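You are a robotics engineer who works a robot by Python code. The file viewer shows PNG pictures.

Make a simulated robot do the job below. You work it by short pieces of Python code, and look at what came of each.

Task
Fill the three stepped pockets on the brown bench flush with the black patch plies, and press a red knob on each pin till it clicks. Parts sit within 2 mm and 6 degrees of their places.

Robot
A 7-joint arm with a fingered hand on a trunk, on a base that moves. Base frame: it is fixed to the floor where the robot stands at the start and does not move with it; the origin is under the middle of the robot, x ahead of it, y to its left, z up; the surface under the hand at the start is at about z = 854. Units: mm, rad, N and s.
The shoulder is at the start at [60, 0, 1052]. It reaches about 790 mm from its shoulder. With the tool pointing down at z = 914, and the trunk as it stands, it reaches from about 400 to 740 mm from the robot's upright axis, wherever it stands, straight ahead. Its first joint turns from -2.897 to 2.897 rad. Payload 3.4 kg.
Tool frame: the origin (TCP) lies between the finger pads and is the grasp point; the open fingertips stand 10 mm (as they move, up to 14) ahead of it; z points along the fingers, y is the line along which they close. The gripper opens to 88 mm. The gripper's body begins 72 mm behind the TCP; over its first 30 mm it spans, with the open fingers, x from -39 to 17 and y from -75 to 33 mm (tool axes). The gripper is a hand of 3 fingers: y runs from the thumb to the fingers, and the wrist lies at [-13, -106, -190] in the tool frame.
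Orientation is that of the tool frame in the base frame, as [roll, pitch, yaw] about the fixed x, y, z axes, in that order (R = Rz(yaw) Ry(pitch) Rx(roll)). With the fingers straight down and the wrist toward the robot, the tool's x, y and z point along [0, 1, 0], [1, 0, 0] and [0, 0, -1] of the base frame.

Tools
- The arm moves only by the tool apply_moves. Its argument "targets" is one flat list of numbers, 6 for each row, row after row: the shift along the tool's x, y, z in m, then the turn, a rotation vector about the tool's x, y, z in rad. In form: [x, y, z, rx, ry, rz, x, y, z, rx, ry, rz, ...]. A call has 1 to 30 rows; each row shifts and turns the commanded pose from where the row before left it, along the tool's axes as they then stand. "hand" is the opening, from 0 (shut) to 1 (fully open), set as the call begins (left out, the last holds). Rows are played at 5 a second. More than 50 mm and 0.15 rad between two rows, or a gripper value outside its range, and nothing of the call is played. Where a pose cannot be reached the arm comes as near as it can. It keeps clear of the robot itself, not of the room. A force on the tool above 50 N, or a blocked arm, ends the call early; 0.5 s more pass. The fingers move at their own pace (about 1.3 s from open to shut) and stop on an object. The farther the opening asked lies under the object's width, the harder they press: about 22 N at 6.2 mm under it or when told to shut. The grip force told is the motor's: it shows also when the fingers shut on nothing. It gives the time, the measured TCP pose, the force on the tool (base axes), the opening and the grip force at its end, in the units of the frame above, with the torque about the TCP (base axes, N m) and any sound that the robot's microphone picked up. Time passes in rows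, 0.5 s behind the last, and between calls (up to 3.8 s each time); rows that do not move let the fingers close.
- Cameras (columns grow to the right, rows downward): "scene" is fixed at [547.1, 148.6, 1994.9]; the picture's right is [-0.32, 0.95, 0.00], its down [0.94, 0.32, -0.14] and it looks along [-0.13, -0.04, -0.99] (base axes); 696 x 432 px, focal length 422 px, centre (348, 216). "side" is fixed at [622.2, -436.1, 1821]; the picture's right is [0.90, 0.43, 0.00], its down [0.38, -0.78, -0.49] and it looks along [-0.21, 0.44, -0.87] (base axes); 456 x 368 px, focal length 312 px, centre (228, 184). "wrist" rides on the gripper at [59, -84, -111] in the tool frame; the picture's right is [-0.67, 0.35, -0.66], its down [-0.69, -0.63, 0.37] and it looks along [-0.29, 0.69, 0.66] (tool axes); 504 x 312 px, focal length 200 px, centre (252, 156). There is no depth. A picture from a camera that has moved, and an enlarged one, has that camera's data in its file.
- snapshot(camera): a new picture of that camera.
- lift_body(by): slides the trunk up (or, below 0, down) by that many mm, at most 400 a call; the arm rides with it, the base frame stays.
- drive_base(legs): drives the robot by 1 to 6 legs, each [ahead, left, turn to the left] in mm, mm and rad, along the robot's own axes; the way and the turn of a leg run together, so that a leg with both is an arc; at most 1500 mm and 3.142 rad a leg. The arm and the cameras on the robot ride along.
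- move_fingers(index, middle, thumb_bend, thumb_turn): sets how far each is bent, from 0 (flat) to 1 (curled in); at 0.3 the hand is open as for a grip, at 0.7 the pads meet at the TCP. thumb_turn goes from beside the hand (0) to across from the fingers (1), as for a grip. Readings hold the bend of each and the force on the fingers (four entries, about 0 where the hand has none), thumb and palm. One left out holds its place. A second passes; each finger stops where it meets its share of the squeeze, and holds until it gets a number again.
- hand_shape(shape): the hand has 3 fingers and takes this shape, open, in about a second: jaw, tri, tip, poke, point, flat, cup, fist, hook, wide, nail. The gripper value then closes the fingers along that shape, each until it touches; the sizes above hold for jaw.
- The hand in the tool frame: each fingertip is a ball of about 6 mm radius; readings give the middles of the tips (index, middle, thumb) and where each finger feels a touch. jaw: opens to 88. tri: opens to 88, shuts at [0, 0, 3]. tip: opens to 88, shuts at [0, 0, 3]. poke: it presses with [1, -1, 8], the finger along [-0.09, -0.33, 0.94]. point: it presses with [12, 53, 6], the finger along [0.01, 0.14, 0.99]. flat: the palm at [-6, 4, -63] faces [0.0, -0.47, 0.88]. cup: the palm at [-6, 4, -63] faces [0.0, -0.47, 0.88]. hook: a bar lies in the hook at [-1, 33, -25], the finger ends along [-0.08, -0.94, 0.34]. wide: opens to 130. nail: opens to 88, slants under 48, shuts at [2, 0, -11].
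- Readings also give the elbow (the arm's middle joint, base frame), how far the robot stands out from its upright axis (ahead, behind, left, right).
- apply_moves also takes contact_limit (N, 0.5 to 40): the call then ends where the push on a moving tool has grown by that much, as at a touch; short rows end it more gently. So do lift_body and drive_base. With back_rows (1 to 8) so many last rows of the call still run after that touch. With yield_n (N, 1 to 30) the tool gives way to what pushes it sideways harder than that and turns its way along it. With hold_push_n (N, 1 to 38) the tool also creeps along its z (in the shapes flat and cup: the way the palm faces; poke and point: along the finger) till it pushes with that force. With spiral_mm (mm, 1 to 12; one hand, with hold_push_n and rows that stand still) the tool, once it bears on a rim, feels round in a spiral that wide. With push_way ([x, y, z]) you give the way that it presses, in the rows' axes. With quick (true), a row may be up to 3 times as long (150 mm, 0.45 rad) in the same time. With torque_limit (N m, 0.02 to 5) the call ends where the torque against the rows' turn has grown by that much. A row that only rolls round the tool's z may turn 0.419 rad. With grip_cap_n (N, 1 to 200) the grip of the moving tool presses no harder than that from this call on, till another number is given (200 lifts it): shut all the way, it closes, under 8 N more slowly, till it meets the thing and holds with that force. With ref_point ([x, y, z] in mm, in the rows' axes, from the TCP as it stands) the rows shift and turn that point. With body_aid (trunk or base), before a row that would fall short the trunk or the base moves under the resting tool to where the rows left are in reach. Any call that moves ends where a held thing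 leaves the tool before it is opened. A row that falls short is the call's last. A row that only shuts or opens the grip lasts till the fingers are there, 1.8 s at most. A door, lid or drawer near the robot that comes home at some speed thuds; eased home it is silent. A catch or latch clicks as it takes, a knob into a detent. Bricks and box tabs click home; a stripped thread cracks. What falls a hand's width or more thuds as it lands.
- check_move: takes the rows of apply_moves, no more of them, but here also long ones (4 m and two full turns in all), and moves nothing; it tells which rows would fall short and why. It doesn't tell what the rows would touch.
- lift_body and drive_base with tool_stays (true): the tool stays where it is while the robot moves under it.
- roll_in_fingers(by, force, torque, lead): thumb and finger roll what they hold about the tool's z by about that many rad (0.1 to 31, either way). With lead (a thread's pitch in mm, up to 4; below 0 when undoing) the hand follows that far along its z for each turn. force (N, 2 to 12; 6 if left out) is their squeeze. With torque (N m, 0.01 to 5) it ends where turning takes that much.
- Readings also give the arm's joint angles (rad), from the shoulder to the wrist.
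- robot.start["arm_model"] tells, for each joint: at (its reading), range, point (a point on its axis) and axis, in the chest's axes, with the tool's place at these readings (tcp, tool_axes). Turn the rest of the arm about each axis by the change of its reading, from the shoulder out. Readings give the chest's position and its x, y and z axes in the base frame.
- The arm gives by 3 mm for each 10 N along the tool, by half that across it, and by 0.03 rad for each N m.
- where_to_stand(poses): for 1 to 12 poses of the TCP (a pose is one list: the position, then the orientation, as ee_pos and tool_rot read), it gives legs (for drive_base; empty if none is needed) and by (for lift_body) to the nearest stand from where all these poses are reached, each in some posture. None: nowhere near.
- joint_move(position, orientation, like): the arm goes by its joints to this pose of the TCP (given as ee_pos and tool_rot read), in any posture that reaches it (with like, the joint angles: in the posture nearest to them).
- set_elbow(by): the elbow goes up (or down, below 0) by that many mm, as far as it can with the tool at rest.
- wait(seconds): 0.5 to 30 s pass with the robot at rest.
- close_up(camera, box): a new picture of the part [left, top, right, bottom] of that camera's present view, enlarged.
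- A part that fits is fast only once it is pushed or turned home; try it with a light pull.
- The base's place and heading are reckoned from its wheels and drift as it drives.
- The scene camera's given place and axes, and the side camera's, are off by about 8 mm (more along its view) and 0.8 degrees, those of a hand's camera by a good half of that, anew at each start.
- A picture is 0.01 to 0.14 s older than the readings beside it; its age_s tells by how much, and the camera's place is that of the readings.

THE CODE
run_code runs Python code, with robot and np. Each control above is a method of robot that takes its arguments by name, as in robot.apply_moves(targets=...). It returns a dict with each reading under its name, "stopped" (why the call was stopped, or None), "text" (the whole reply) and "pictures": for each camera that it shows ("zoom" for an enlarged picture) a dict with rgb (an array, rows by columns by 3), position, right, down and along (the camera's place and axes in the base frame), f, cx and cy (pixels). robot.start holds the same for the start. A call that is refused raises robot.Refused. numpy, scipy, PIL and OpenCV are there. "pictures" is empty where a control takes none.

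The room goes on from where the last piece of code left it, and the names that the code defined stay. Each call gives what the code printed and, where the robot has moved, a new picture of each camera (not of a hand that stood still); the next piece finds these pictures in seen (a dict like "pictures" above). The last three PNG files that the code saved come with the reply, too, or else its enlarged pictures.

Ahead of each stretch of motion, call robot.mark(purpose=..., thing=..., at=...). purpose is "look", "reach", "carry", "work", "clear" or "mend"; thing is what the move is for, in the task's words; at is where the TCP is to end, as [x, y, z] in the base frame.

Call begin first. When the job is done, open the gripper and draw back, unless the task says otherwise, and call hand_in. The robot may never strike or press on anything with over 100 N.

Request:
begin()

```text
The code runs in /workdir/runs/start0.
time: 0.0
ee_pos: [402.1, -24.9, 1197.7]
tool_rot: [3.141, -0.001, 1.57]
force: [0.4, -0.1, 0.2]
moment: [-0.02, 0.01, 0.0]
finger_gap: 87.8
gripper_force: 0.1
shape: jaw
bend: [0.3, 0.3, 0.3, 0.97]
finger forces: [0.1, 0.1, 0.0, 0.1, 0.1, 0.1]
fingertips: [[4.9, 49.2, 2.3], [-8.9, 49.6, 3.1], [0.1, -49.9, 1.4]]
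joint angles: [0.295, -0.372, 0.094, 1.789, 0.171, 1.091, -0.225]
elbow: [0.1, 20.1, 1308.6]
trunk travel left (down, up): [-525.0, 65.0]
robot x, y, heading: [1.0, -1.3, 0.003]
stands out: [466.0, 245.0, 239.0, 236.0]
chest position: [-0.3, 1.2, 1052.1]
chest axes: [[1.0, 0.0, 0.0007], [0.0, 1.0, -0.0005], [-0.0007, 0.0005, 1.0]]
at 0 s; pictures: scene, wrist, side
```

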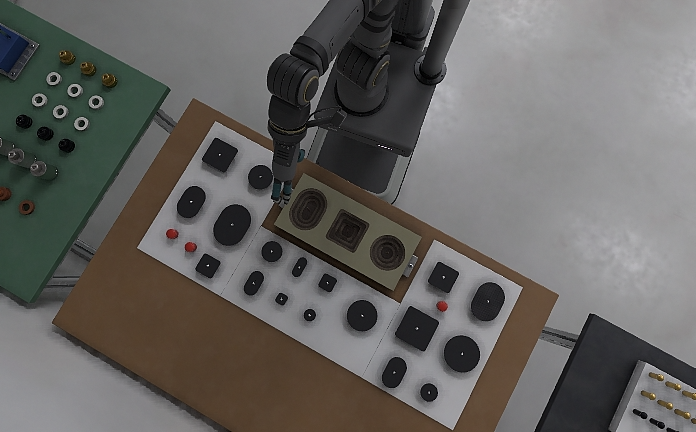

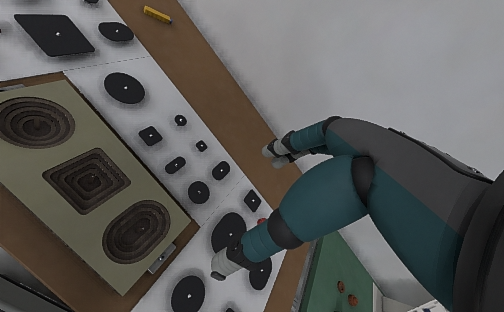

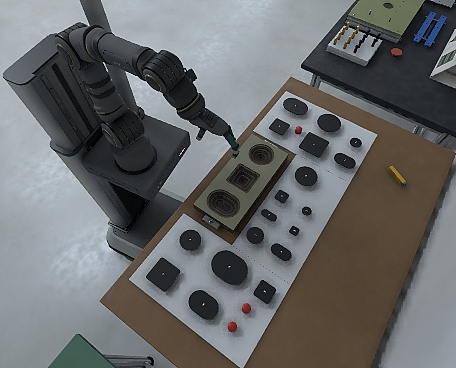

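```python
import numpy as np, cv2
from PIL import Image
print(robot.start.keys())
for k,v in robot.start['pictures'].items(): print(k,{a:(b if a!='rgb' else b.shape) for a,b in v.items()})
print(robot.start['arm_model'])
r=robot.close_up(camera='scene',box=[265,160,425,300]); z1=r['pictures']['zoom']; print({a:(b if a!='rgb' else b.shape) for a,b in z1.items()})
r=robot.close_up(camera='scene',box=[130,110,290,300]); z2=r['pictures']['zoom']
r=robot.close_up(camera='scene',box=[360,235,530,432]); z3=r['pictures']['zoom']
print(r['text'])
```

```text
dict_keys(['stopped', 'text', 'time', 'ee_pos', 'tool_rot', 'force', 'moment', 'finger_gap', 'gripper_force', 'shape', 'bend', 'finger forces', 'fingertips', 'joint angles', 'elbow', 'trunk travel left (down, up)', 'robot x, y, heading', 'stands out', 'chest position', 'chest axes', 'pictures', 'arm_model'])
scene {'position': array([ 547.1,  148.6, 1994.9]), 'right': array([-0.3218,  0.9468,  0.    ]), 'down': array([ 0.938 ,  0.3188, -0.1362]), 'along': array([-0.129 , -0.0438, -0.9907]), 'f': 421.7, 'cx': 348.0, 'cy': 216.0, 'age_s': 0.095, 'rgb': (432, 696, 3)}
wrist {'position': array([ 316.8,   34.8, 1308.1]), 'right': array([ 0.3483, -0.6695,  0.656 ]), 'down': array([-0.6299, -0.6856, -0.3652]), 'along': array([ 0.6943, -0.286 , -0.6605]), 'f': 200.5, 'cx': 252.0, 'cy': 156.0, 'age_s': 0.021, 'rgb': (312, 504, 3)}
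side {'position': array([ 622.2, -436.1, 1821. ]), 'right': array([0.9016, 0.4325, 0.    ]), 'down': array([ 0.3762, -0.7843, -0.4934]), 'along': array([-0.2134,  0.4448, -0.8698]), 'f': 312.1, 'cx': 228.0, 'cy': 184.0, 'age_s': 0.063, 'rgb': (368, 456, 3)}
{'at': [0.29531, -0.37176, 0.09477, 1.78931, 0.17122, 1.09031, -0.22532], 'range': [[-2.86234, 2.86234], [-1.46608, 2.05949], [-2.56563, 2.56563], [0.03491, 2.56563], [-2.86234, 2.86234], [-2.00713, 2.00713], [-3.00197, 3.00197]], 'point': [[60.6, -0.5, -153.2], [60.7, -0.6, 0.3], [33.6, 7.7, 73.1], [1.7, 20.7, 255.3], [93.2, 3.2, 304.1], [297.8, -38.7, 335.9], [339.9, -38.6, 279.9]], 'axis': [[-0.0007, 0.0005, -1.0], [0.291, 0.9567, 0.0003], [-0.347, 0.1052, 0.932], [0.2053, 0.9781, -0.034], [0.9686, -0.1981, 0.1503], [0.1784, 0.9747, 0.1348], [0.6013, 0.0005, -0.799]], 'slides': [False, False, False, False, False, False, False], 'tcp': [403.6, -25.9, 146.0], 'tool_axes': [[0.0, 1.0, 0.0005], [1.0, 0.0, -0.0006], [-0.0006, 0.0005, -1.0]]}
{'position': array([ 547.1,  148.6, 1994.9]), 'right': array([-0.3218,  0.9468,  0.    ]), 'down': array([ 0.938 ,  0.3188, -0.1362]), 'along': array([-0.129 , -0.0438, -0.9907]), 'f': 1301.2, 'cx': 357.3, 'cy': 172.8, 'age_s': 0.095, 'rgb': (432, 696, 3)}
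2.19 times; it has an f, cx and cy of its own
at 0 s; pictures: 002_zoom.png, 003_zoom.png, 004_zoom.png
```

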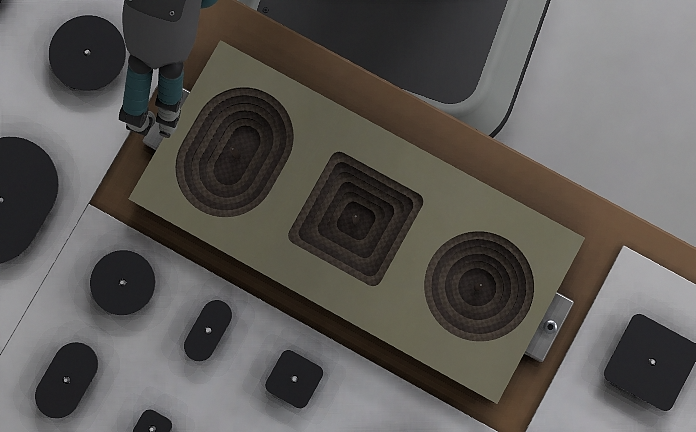

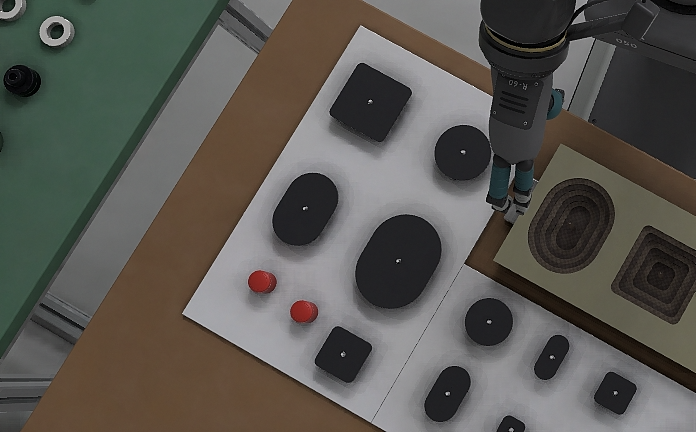

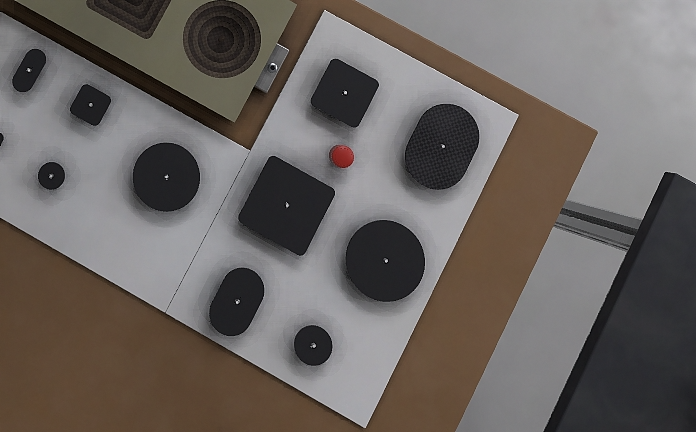

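```python
Z={}
def cu(cam,box,name=None):
    r=robot.close_up(camera=cam,box=box); p=r['pictures']['zoom']
    if name: Z[name]=p
    return p
cu('scene',[275,180,365,240],'a')
cu('side',[185,135,300,235],'b')
cu('side',[140,220,290,340],'c')
```

```text
at 0 s; pictures: 005_zoom.png, 006_zoom.png, 007_zoom.png
```

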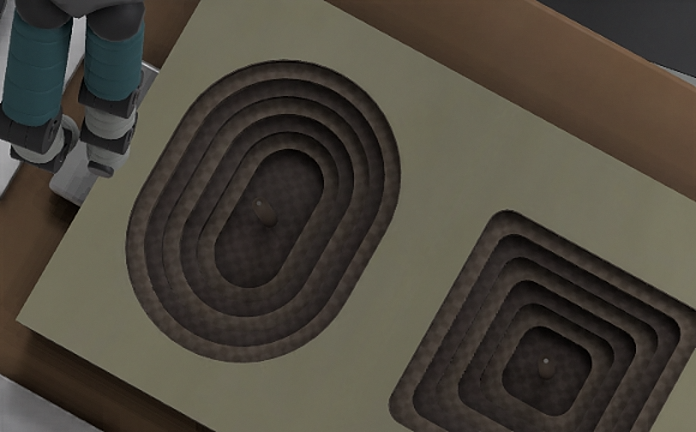

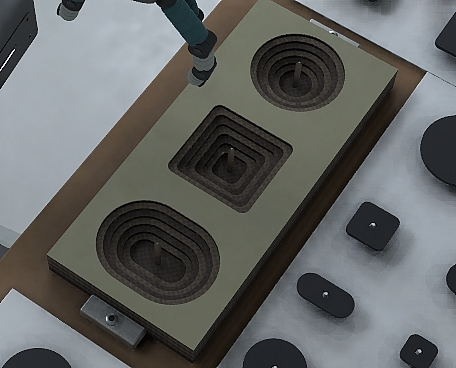

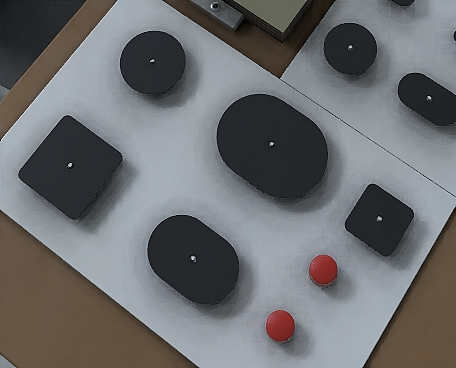

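```python
cu('side',[215,275,291,337],'d')
cu('side',[250,160,326,222],'e')
cu('side',[270,100,346,162],'f')
```

```text
at 0 s; pictures: 008_zoom.png, 009_zoom.png, 010_zoom.png
```

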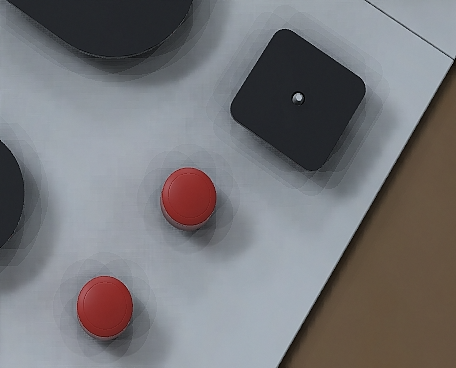

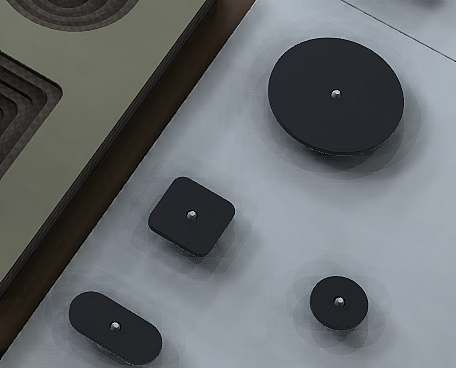

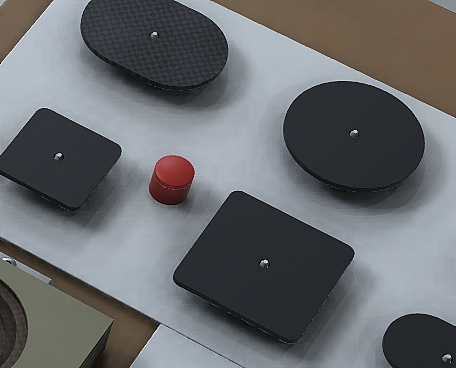

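```python
cu('wrist',[100,60,250,200],'g')
cu('wrist',[0,80,180,270],'h')
cu('wrist',[160,170,320,312],'i')
```

```text
at 0 s; pictures: 011_zoom.png, 012_zoom.png, 013_zoom.png
```

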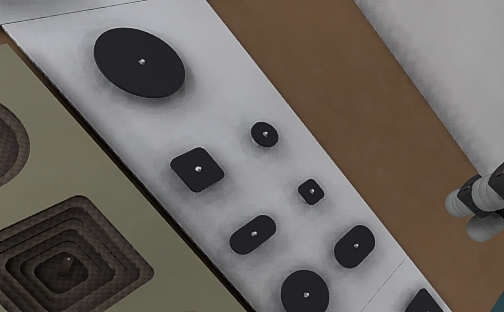

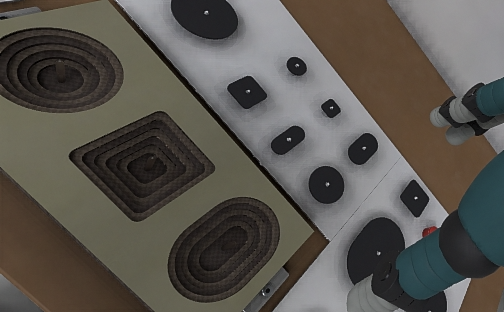

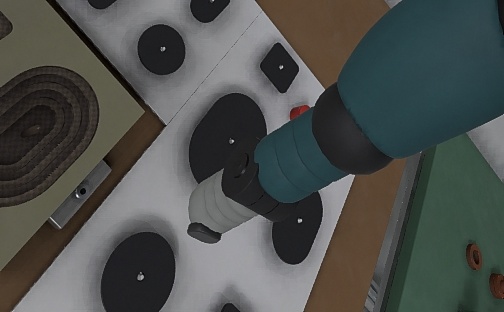

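```python
import pickle
def mosaic(cam,x0,y0,x1,y1,S=6):
    base=robot.snapshot(camera=cam)['pictures'][cam]
    H,W=base['rgb'].shape[:2]
    tw,th=W/S,H/S
    out=np.zeros((H*S,W*S,3),np.uint8)
    big=cv2.resize(base['rgb'],(W*S,H*S),interpolation=cv2.INTER_CUBIC); out[:]=big
    F=base['f']*S; CX=base['cx']*S; CY=base['cy']*S
    y=y0
    while y<y1:
        x=x0
        yy=min(y,H-th)
        while x<x1:
            xx=min(x,W-tw)
            p=robot.close_up(camera=cam,box=[xx,yy,xx+tw,yy+th])['pictures']['zoom']
            s=F/p['f']
            M=np.array([[s,0,CX-s*p['cx']+ (s-1)*0.5],[0,s,CY-s*p['cy']+(s-1)*0.5]])
            w=cv2.warpAffine(p['rgb'],M,(W*S,H*S),flags=cv2.INTER_LINEAR)
            m=np.zeros((H,W),np.uint8); m[2:-2,2:-2]=255
            m=cv2.warpAffine(m,M,(W*S,H*S),flags=cv2.INTER_NEAREST)>0
            out[m]=w[m]
            x+=int(tw)-2
        y+=int(th)-2
    d=dict(base); d.update(rgb=out,f=F,cx=CX,cy=CY)
    print(cam,s,M)
    return d
MS=mosaic('scene',125,90,570,432)
MD=mosaic('side',95,70,456,368)
pickle.dump((MS,MD),open('mos0.pkl','wb'))
Image.fromarray(MS['rgb'][160*6:300*6,265*6:425*6]).save('a.png')
Image.fromarray(MD['rgb'][130*6:240*6,185*6:300*6]).save('b.png')
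```

```text
scene 1.000039524129481 [[1.00003952e+00 0.00000000e+00 2.80202824e+03]
 [0.00000000e+00 1.00003952e+00 2.16003417e+03]]
side 0.9999466011640946 [[9.99946601e-01 0.00000000e+00 2.27995127e+03]
 [0.00000000e+00 9.99946601e-01 1.83996067e+03]]
at 0 s; pictures: a.png, b.png
```

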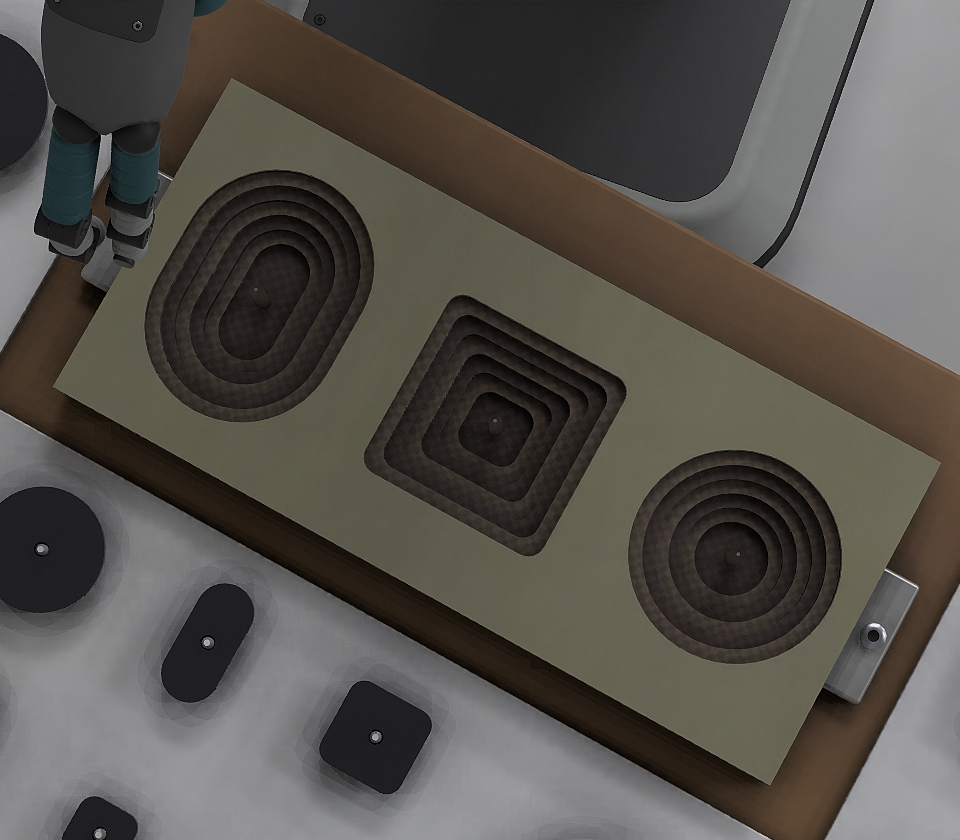

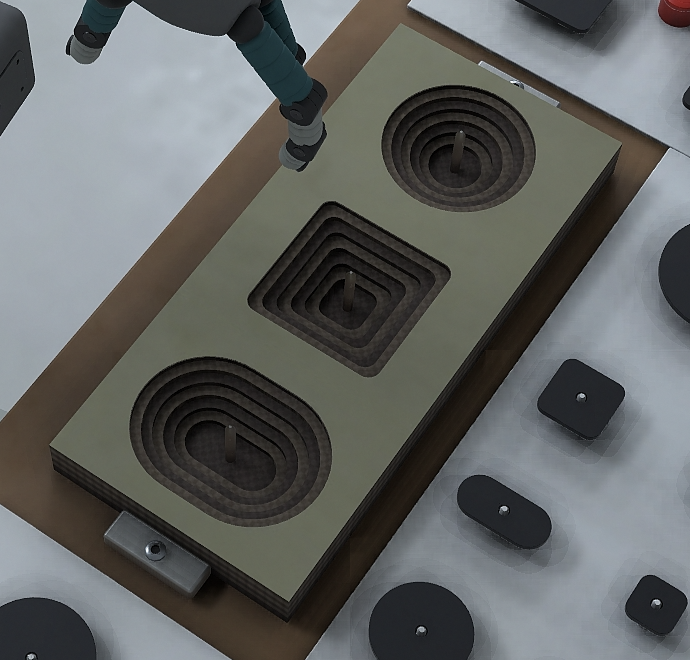

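```python
def crop(P,box,s=2,gain=1.0,gamma=1.0,fn=None):
    x0,y0,x1,y1=[int(v) for v in box]
    im=P['rgb'][y0:y1,x0:x1].astype(np.float32)/255*gain
    im=(np.clip(im,0,1)**gamma*255).astype(np.uint8)
    im=cv2.resize(im,None,fx=s,fy=s,interpolation=cv2.INTER_CUBIC)
    if fn: Image.fromarray(im).save(fn)
    return im
crop(MD,[1110+110,780+330,1110+350,780+550],4,2.2,0.8,'a.png')
crop(MD,[1110+230,780+70,1110+550,780+390],3,2.2,0.8,'b.png')
crop(MS,[1590+130,960+150,1590+860,960+680],1.6,2.2,0.8,'c.png')
```

```text
at 0 s; pictures: a.png, b.png, c.png
```

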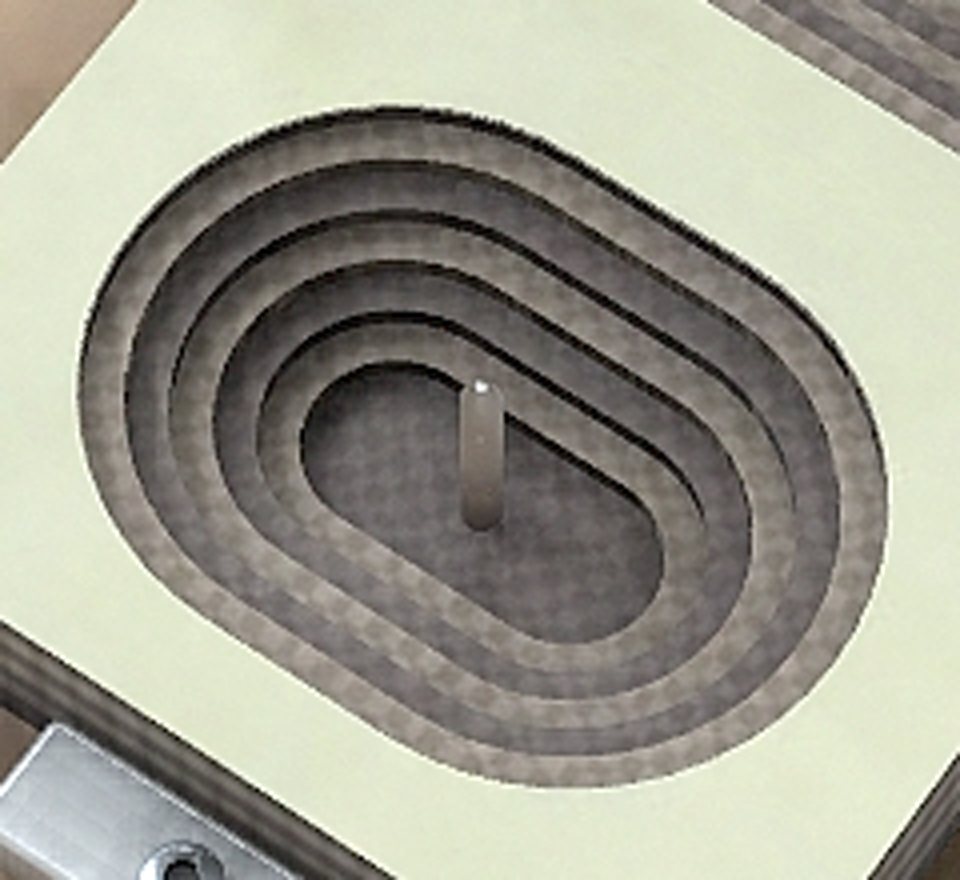

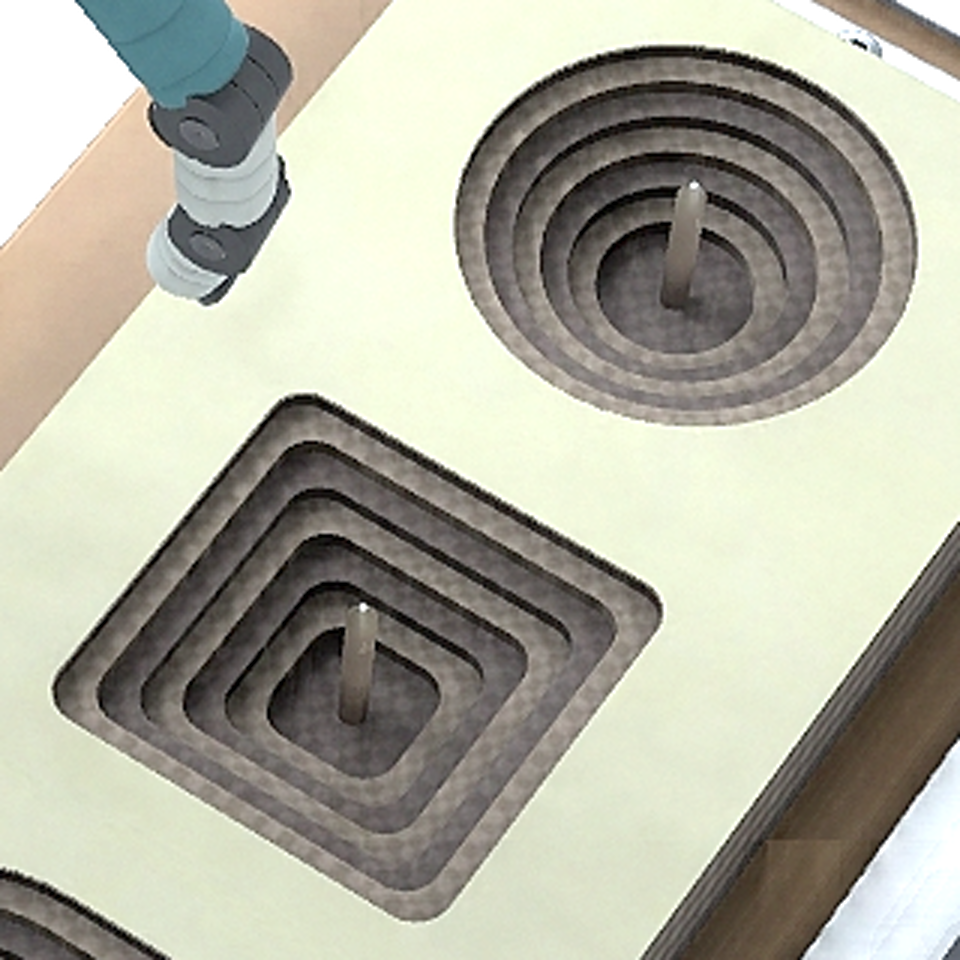

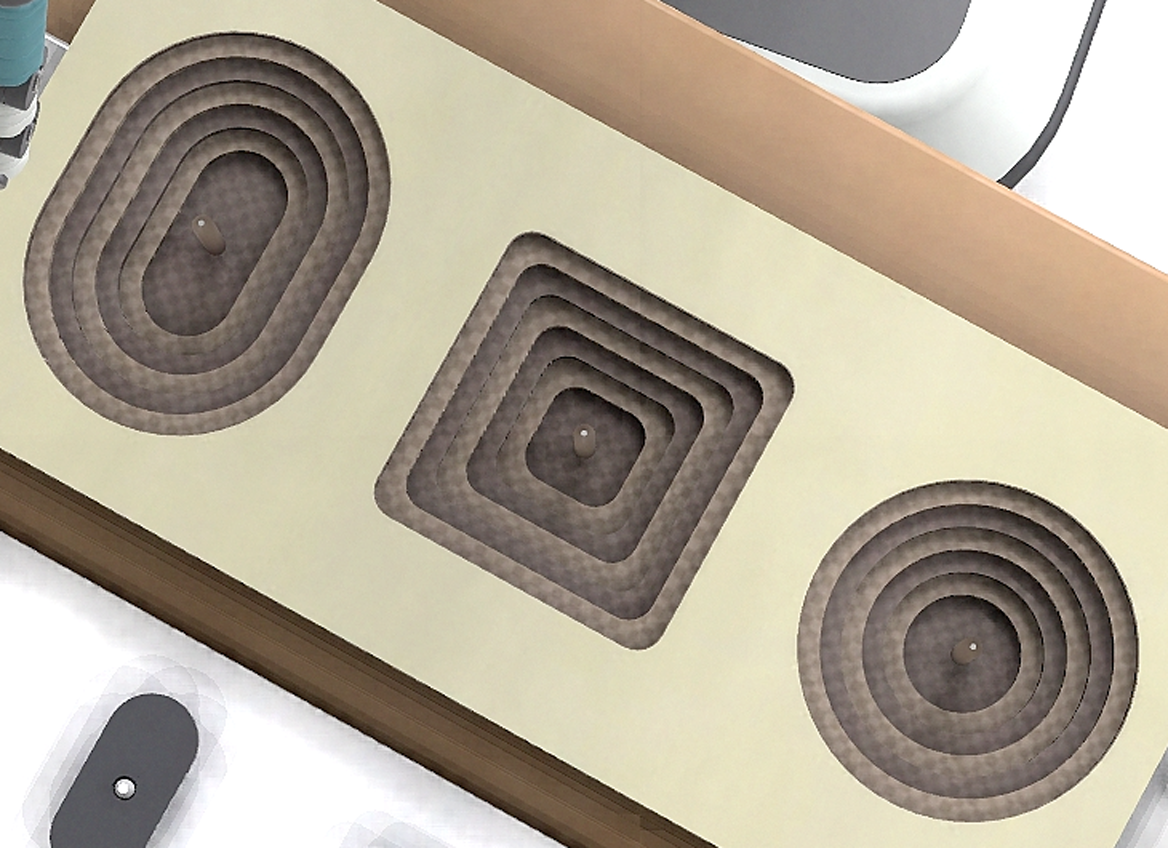

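```python
crop(MS,[360*6,240*6,525*6,420*6],1,2.0,0.8,'a.png')
crop(MS,[135*6,120*6,345*6,335*6],0.9,2.0,0.8,'b.png')
crop(MD,[250*6,88*6,380*6,200*6],1.5,2.0,0.8,'c.png')
```

```text
at 0 s; pictures: a.png, b.png, c.png
```

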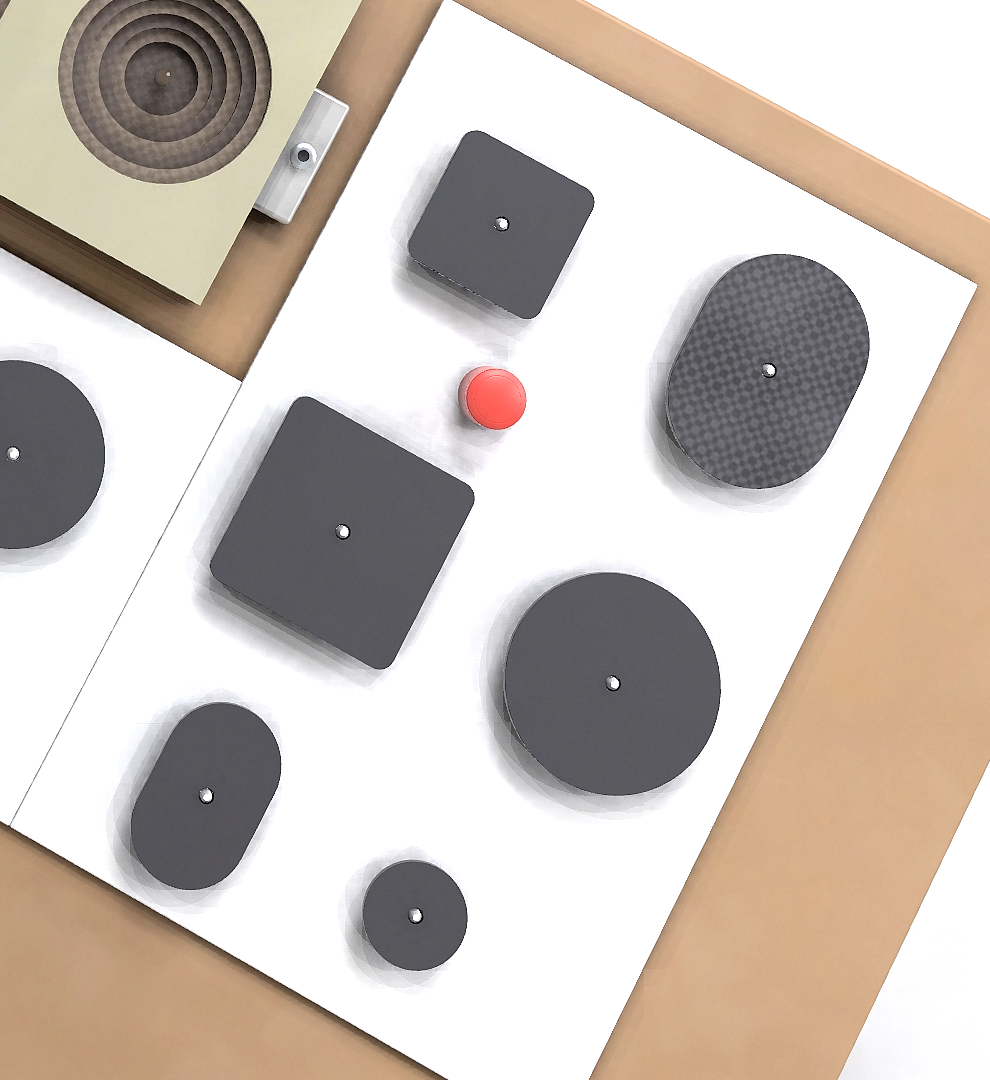

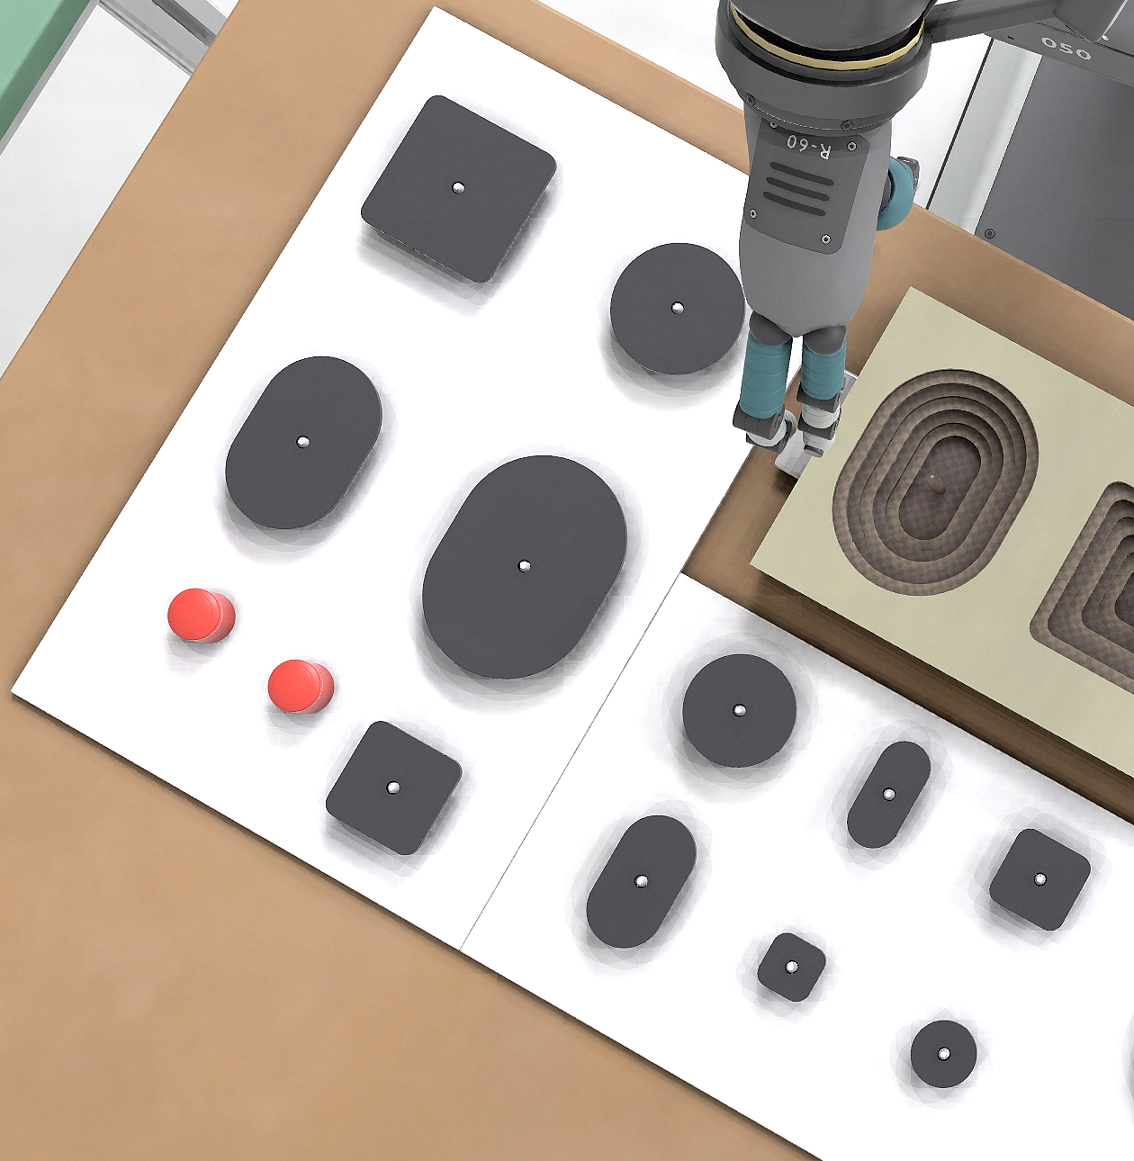

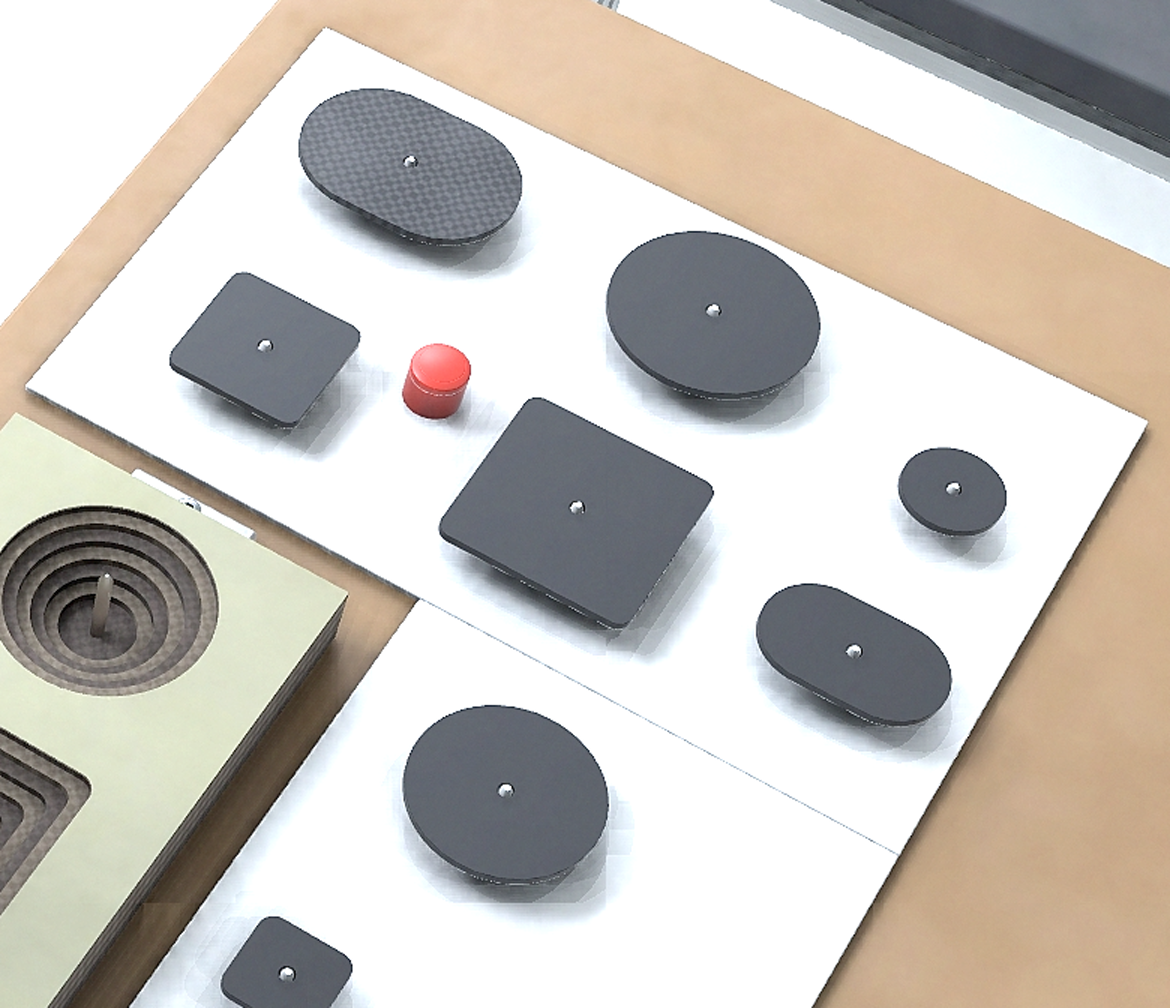

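```python
MW0=mosaic('wrist',0,0,504,312)
st0=robot.start
crop(MW0,[0,0,3024,1872],0.5,1.3,0.8,'a.png')
from scipy import ndimage as ndi
from scipy.optimize import least_squares
from scipy.spatial.transform import Rotation as Rot
def ray(P,uv):
    uv=np.atleast_2d(np.array(uv,float))
    d=P['along'][None]+((uv[:,0]+0.5-P['cx'])/P['f'])[:,None]*P['right']+((uv[:,1]+0.5-P['cy'])/P['f'])[:,None]*P['down']
    return d/np.linalg.norm(d,axis=1)[:,None]
def onz(P,uv,z):
    d=ray(P,uv); t=(z-P['position'][2])/d[:,2]
    return P['position']+d*t[:,None]
def proj(P,X):
    X=np.atleast_2d(X)-P['position']
    z=X@P['along']
    return np.c_[P['cx']-0.5+P['f']*(X@P['right'])/z,P['cy']-0.5+P['f']*(X@P['down'])/z]
def tri(obs):
    A=np.zeros((3,3));b=np.zeros(3)
    for P,uv in obs:
        d=ray(P,uv)[0]; M=np.eye(3)-np.outer(d,d); A+=M;b+=M@P['position']
    X=np.linalg.solve(A,b)
    return X,[np.linalg.norm(np.cross(X-P['position'],ray(P,uv)[0])) for P,uv in obs]
seeds={'S5':(220,154),'C4':(260,176),'O4':(191,201),'O6':(232,225),'S3':(208,265),'C3':(271,251),'O2':(254,283),'O1':(299,267),'S1':(281,299),'S2':(327,282),'C1':(309,315),'C5':(362,315),'S4':(443,277),'O5':(488,301),'S6':(417,328),'C6':(462,353),'O3':(394,372),'C2':(429,392)}
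def findpeg(P,uv,r=20):
    u,v=int(uv[0]),int(uv[1])
    g=P['rgb'][v-r:v+r,u-r:u+r].astype(float).mean(2)
    th=(np.percentile(g,30)+g.max())*0.5
    w=np.clip(g-th,0,None)
    yy,xx=np.mgrid[-r:r,-r:r]
    return np.array([u+(w*xx).sum()/w.sum(),v+(w*yy).sum()/w.sum()])
pegS={k:findpeg(MS,(v[0]*6+3,v[1]*6+3)) for k,v in seeds.items()}
pegD={}
for k in seeds:
    X=onz(MS,pegS[k],870)
    uv=proj(MD,X)[0]
    pegD[k]=findpeg(MD,uv,36)
    X,e=tri([(MS,pegS[k]),(MD,pegD[k])])
    print(k,pegS[k].round(1),pegD[k].round(1),(pegD[k]-uv).round(),X.round(1),np.round(e,1))
```

```text
wrist 1.0 [[1.00e+00 0.00e+00 2.52e+03]
 [0.00e+00 1.00e+00 1.56e+03]]
S5 [1317.5  926.6] [1035.6 1574.5] [ 23. -28.] [ 360.6 -277.9  898.6] [3. 3.]
C4 [1561.5 1060. ] [1172.2 1387.9] [ -0. -18.] [ 376.1 -158.2  886. ] [1.6 1.6]
O4 [1144.9 1209.1] [1265.2 1758.6] [ 18. -25.] [ 503.4 -305.8  894. ] [2.3 2.3]
O6 [1390.4 1348. ] [1387.  1587.6] [-15.  19.] [ 520.6 -195.5  849.2] [2.4 2.4]
S3 [1244.6 1594.3] [1624.  1693.8] [ 14. -22.] [ 646.4 -203.6  891.8] [1.8 1.8]
C3 [1630.  1508.6] [1572.3 1366.9] [ 15. -18.] [558.5 -58.3 891. ] [2.4 2.4]
O2 [1520.8 1698.6] [1719.4 1467.4] [  9. -18.] [649.3 -75.4 888.5] [1.1 1.1]
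O1 [1796.4 1602.3] [1613.5 1287.5] [-27.  20.] [566.2  17.2 842.4] [5.9 5.9]
S1 [1688.2 1793.7] [1766.  1380.5] [-24.  19.] [6.625e+02 6.000e-01 8.444e+02] [5. 5.]
S2 [1964.9 1696.4] [1730.9 1144.2] [ 12. -14.] [587.9 106.  887.7] [2.3 2.3]
C1 [1857.9 1891.2] [1839.5 1261. ] [-27.  15.] [676.9  86.6 846.6] [6.1 6.1]
C5 [2173.1 1893.7] [1885.4 1014.3] [ 20. -24.] [638.2 216.9 901.9] [3.6 3.6]
S4 [2662.4 1663.4] [1717.2  723.4] [  8. -21.] [476.2 384.9 898.1] [0.4 0.4]
O5 [2930.3 1809.8] [1813.4  602.7] [  6. -21.] [498.1 510.6 898.9] [0. 0.]
S6 [2503.6 1971.4] [1927.5  829. ] [ 12. -23.] [621.8 358.7 900.9] [1.6 1.6]
C6 [2774.  2123.6] [2025.7  703.1] [ 17. -20.] [646.5 484.8 899.7] [3.5 3.5]
O3 [2367.1 2236.5] [2104.6  930.1] [  5. -19.] [742.2 338.5 892.7] [0.1 0.1]
C2 [2576.2 2356.7] [2176.5  831.4] [  8. -11.] [763.  437.7 885.3] [1.6 1.6]
at 0 s; pictures: a.png
```

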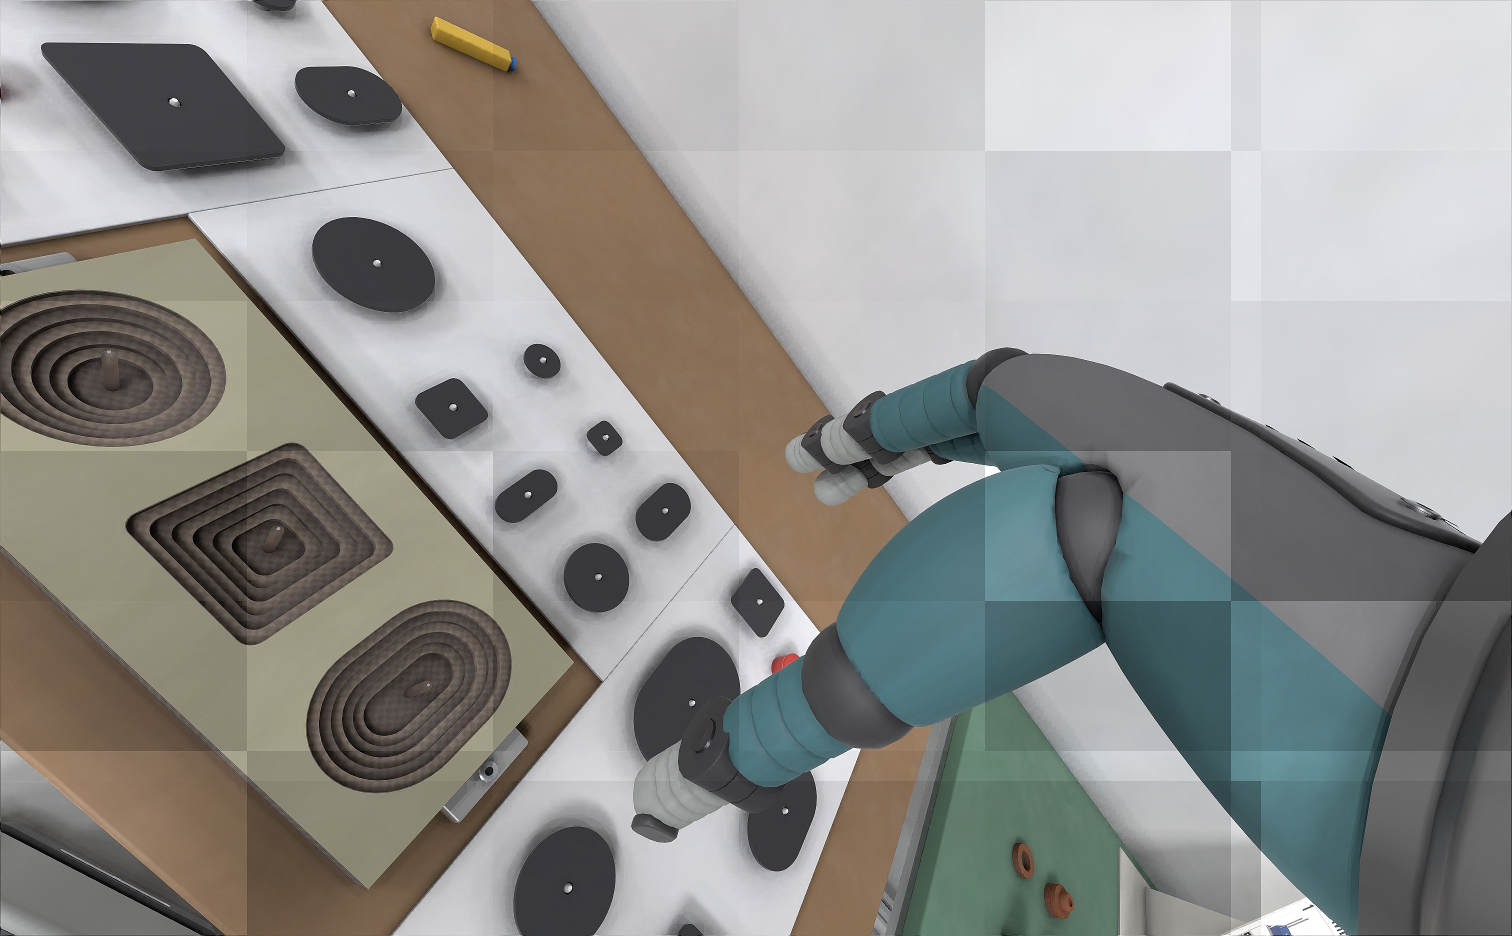

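```python
def blobs(P,th=75,minA=1200,sat=18):
    im=cv2.GaussianBlur(P['rgb'],(0,0),0.8).astype(int)
    g=im.mean(2)
    m=(g<th)&((im.max(2)-im.min(2))<sat)
    m=ndi.binary_opening(m,iterations=2)
    lab,n=ndi.label(m)
    out=[]
    for i,sl in enumerate(ndi.find_objects(lab)):
        mm=lab[sl]==i+1
        if mm.sum()<minA or mm.sum()>200000: continue
        f=ndi.binary_fill_holes(mm)
        h=f&~mm
        if h.sum()<15: continue
        l2,n2=ndi.label(h)
        sz=ndi.sum(h,l2,range(1,n2+1)); h=l2==(np.argmax(sz)+1)
        gg=g[sl]*h
        w=np.clip(gg-0.6*gg.max(),0,None)
        c=np.array(ndi.center_of_mass(w))[::-1]+[sl[1].start,sl[0].start]
        ch=np.array(ndi.center_of_mass(h))[::-1]+[sl[1].start,sl[0].start]
        cs,_=cv2.findContours(f.astype(np.uint8),cv2.RETR_EXTERNAL,cv2.CHAIN_APPROX_NONE)
        ct=max(cs,key=len)[:,0,:]+[sl[1].start,sl[0].start]
        out.append(dict(peg=c,hole=ch,ct=ct,A=f.sum()))
    return out
bS=blobs(MS);bD=blobs(MD);bW=blobs(MW0,90)
def near(bl,uv,maxd=60):
    d=[np.linalg.norm(b['peg']-uv) for b in bl]
    i=np.argmin(d); return bl[i] if d[i]<maxd else None
BS={};BD={};BW={}
for k in seeds:
    BS[k]=near(bS,pegS[k]); X=onz(MS,pegS[k],880)
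    BD[k]=near(bD,proj(MD,X)[0]); BW[k]=near(bW,proj(MW0,X)[0],90)
    if BS[k] is None or BD[k] is None: print(k,'miss',BS[k] is None); continue
    X,e=tri([(MS,BS[k]['peg']),(MD,BD[k]['peg'])])
    s=''
    if BW[k] is not None:
        X2,e2=tri([(MS,BS[k]['peg']),(MW0,BW[k]['peg'])]); s=(X2.round(1),np.round(e2,1))
    print(k,X.round(1),np.round(e,1),s)
```

```text
S5 miss False
C4 miss True
O4 miss False
O6 [ 518.4 -200.   834.4] [4.2 4.2] (array([ 519.8, -192.2,  883.9]), array([8.4, 8.4]))
S3 [ 646.5 -221.6  836.4] [2.9 2.9] (array([ 642.9, -215.4,  878.3]), array([7.8, 7.8]))
C3 [551.4 -69.  839.4] [5. 5.] (array([555. , -70.7, 872.4]), array([8.6, 8.6]))
O2 [648.3 -85.5 840.6] [4.1 4.1] (array([648.4, -86.6, 873. ]), array([8.1, 8.1]))
O1 [566.3  17.2 841.8] [5.7 5.7] (array([572. ,  12.8, 865.7]), array([7.9, 7.9]))
S1 [6.628e+02 5.000e-01 8.434e+02] [4.8 4.8] (array([665.3,  -3.4, 869. ]), array([7.6, 7.6]))
S2 [581.  103.3 843.5] [6.2 6.2] (array([588.4,  98.2, 861.4]), array([6.9, 6.9]))
C1 [677.4  86.6 844.9] [5.6 5.6] (array([682.1,  81.5, 865.1]), array([6.9, 6.9]))
C5 [632.  219.2 846.2] [6.9 6.9] (array([640.2, 214.4, 860.4]), array([5.4, 5.4]))
S4 [463.1 394.9 845.2] [9.3 9.3] 
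O5 [485.6 526.2 846.7] [10.3 10.3] 
S6 [615.5 367.6 847.5] [8.4 8.4] (array([625.1, 363.9, 859.9]), array([3.3, 3.3]))
C6 [637.8 498.4 849. ] [9.7 9.7] 
O3 [741.9 344.9 849.5] [7.8 7.8] (array([749.4, 340.1, 863.3]), array([4., 4.]))
C2 [758.9 445.1 851.2] [8.8 8.8]
at 0 s; pictures: none, as the robot has not moved
```

```python
def sheet(P,pts,r=24,s=6,gain=1.6,gamma=0.8,cols=6,fn='a.png',names=None):
    tiles=[]
    for i,uv in enumerate(pts):
        M=np.array([[s,0,-s*uv[0]+r*s],[0,s,-s*uv[1]+r*s]],float)
        im=cv2.warpAffine(P['rgb'],M,(2*r*s,2*r*s),flags=cv2.INTER_CUBIC)
        im=(np.clip(im/255*gain,0,1)**gamma*255).astype(np.uint8).copy()
        cv2.drawMarker(im,(r*s,r*s),(255,0,0),cv2.MARKER_CROSS,9,1)
        cv2.putText(im,str(names[i] if names else i),(3,15),0,0.55,(0,160,255),2)
        tiles.append(im)
    while len(tiles)%cols: tiles.append(np.zeros_like(tiles[0]))
    im=np.vstack([np.hstack(tiles[i:i+cols]) for i in range(0,len(tiles),cols)])
    Image.fromarray(im).save(fn)
ks=[k for k in seeds if BS[k] is not None]; sheet(MS,[BS[k]['peg'] for k in ks],16,6,1.1,names=ks,fn='a.png')
ks=[k for k in seeds if BD.get(k) is not None]; sheet(MD,[BD[k]['peg'] for k in ks],16,6,1.1,names=ks,fn='b.png')
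ks=[k for k in seeds if BW.get(k) is not None]; sheet(MW0,[BW[k]['peg'] for k in ks],16,6,1.1,names=ks,fn='c.png')
```

```text
at 0 s; pictures: a.png, b.png, c.png
```

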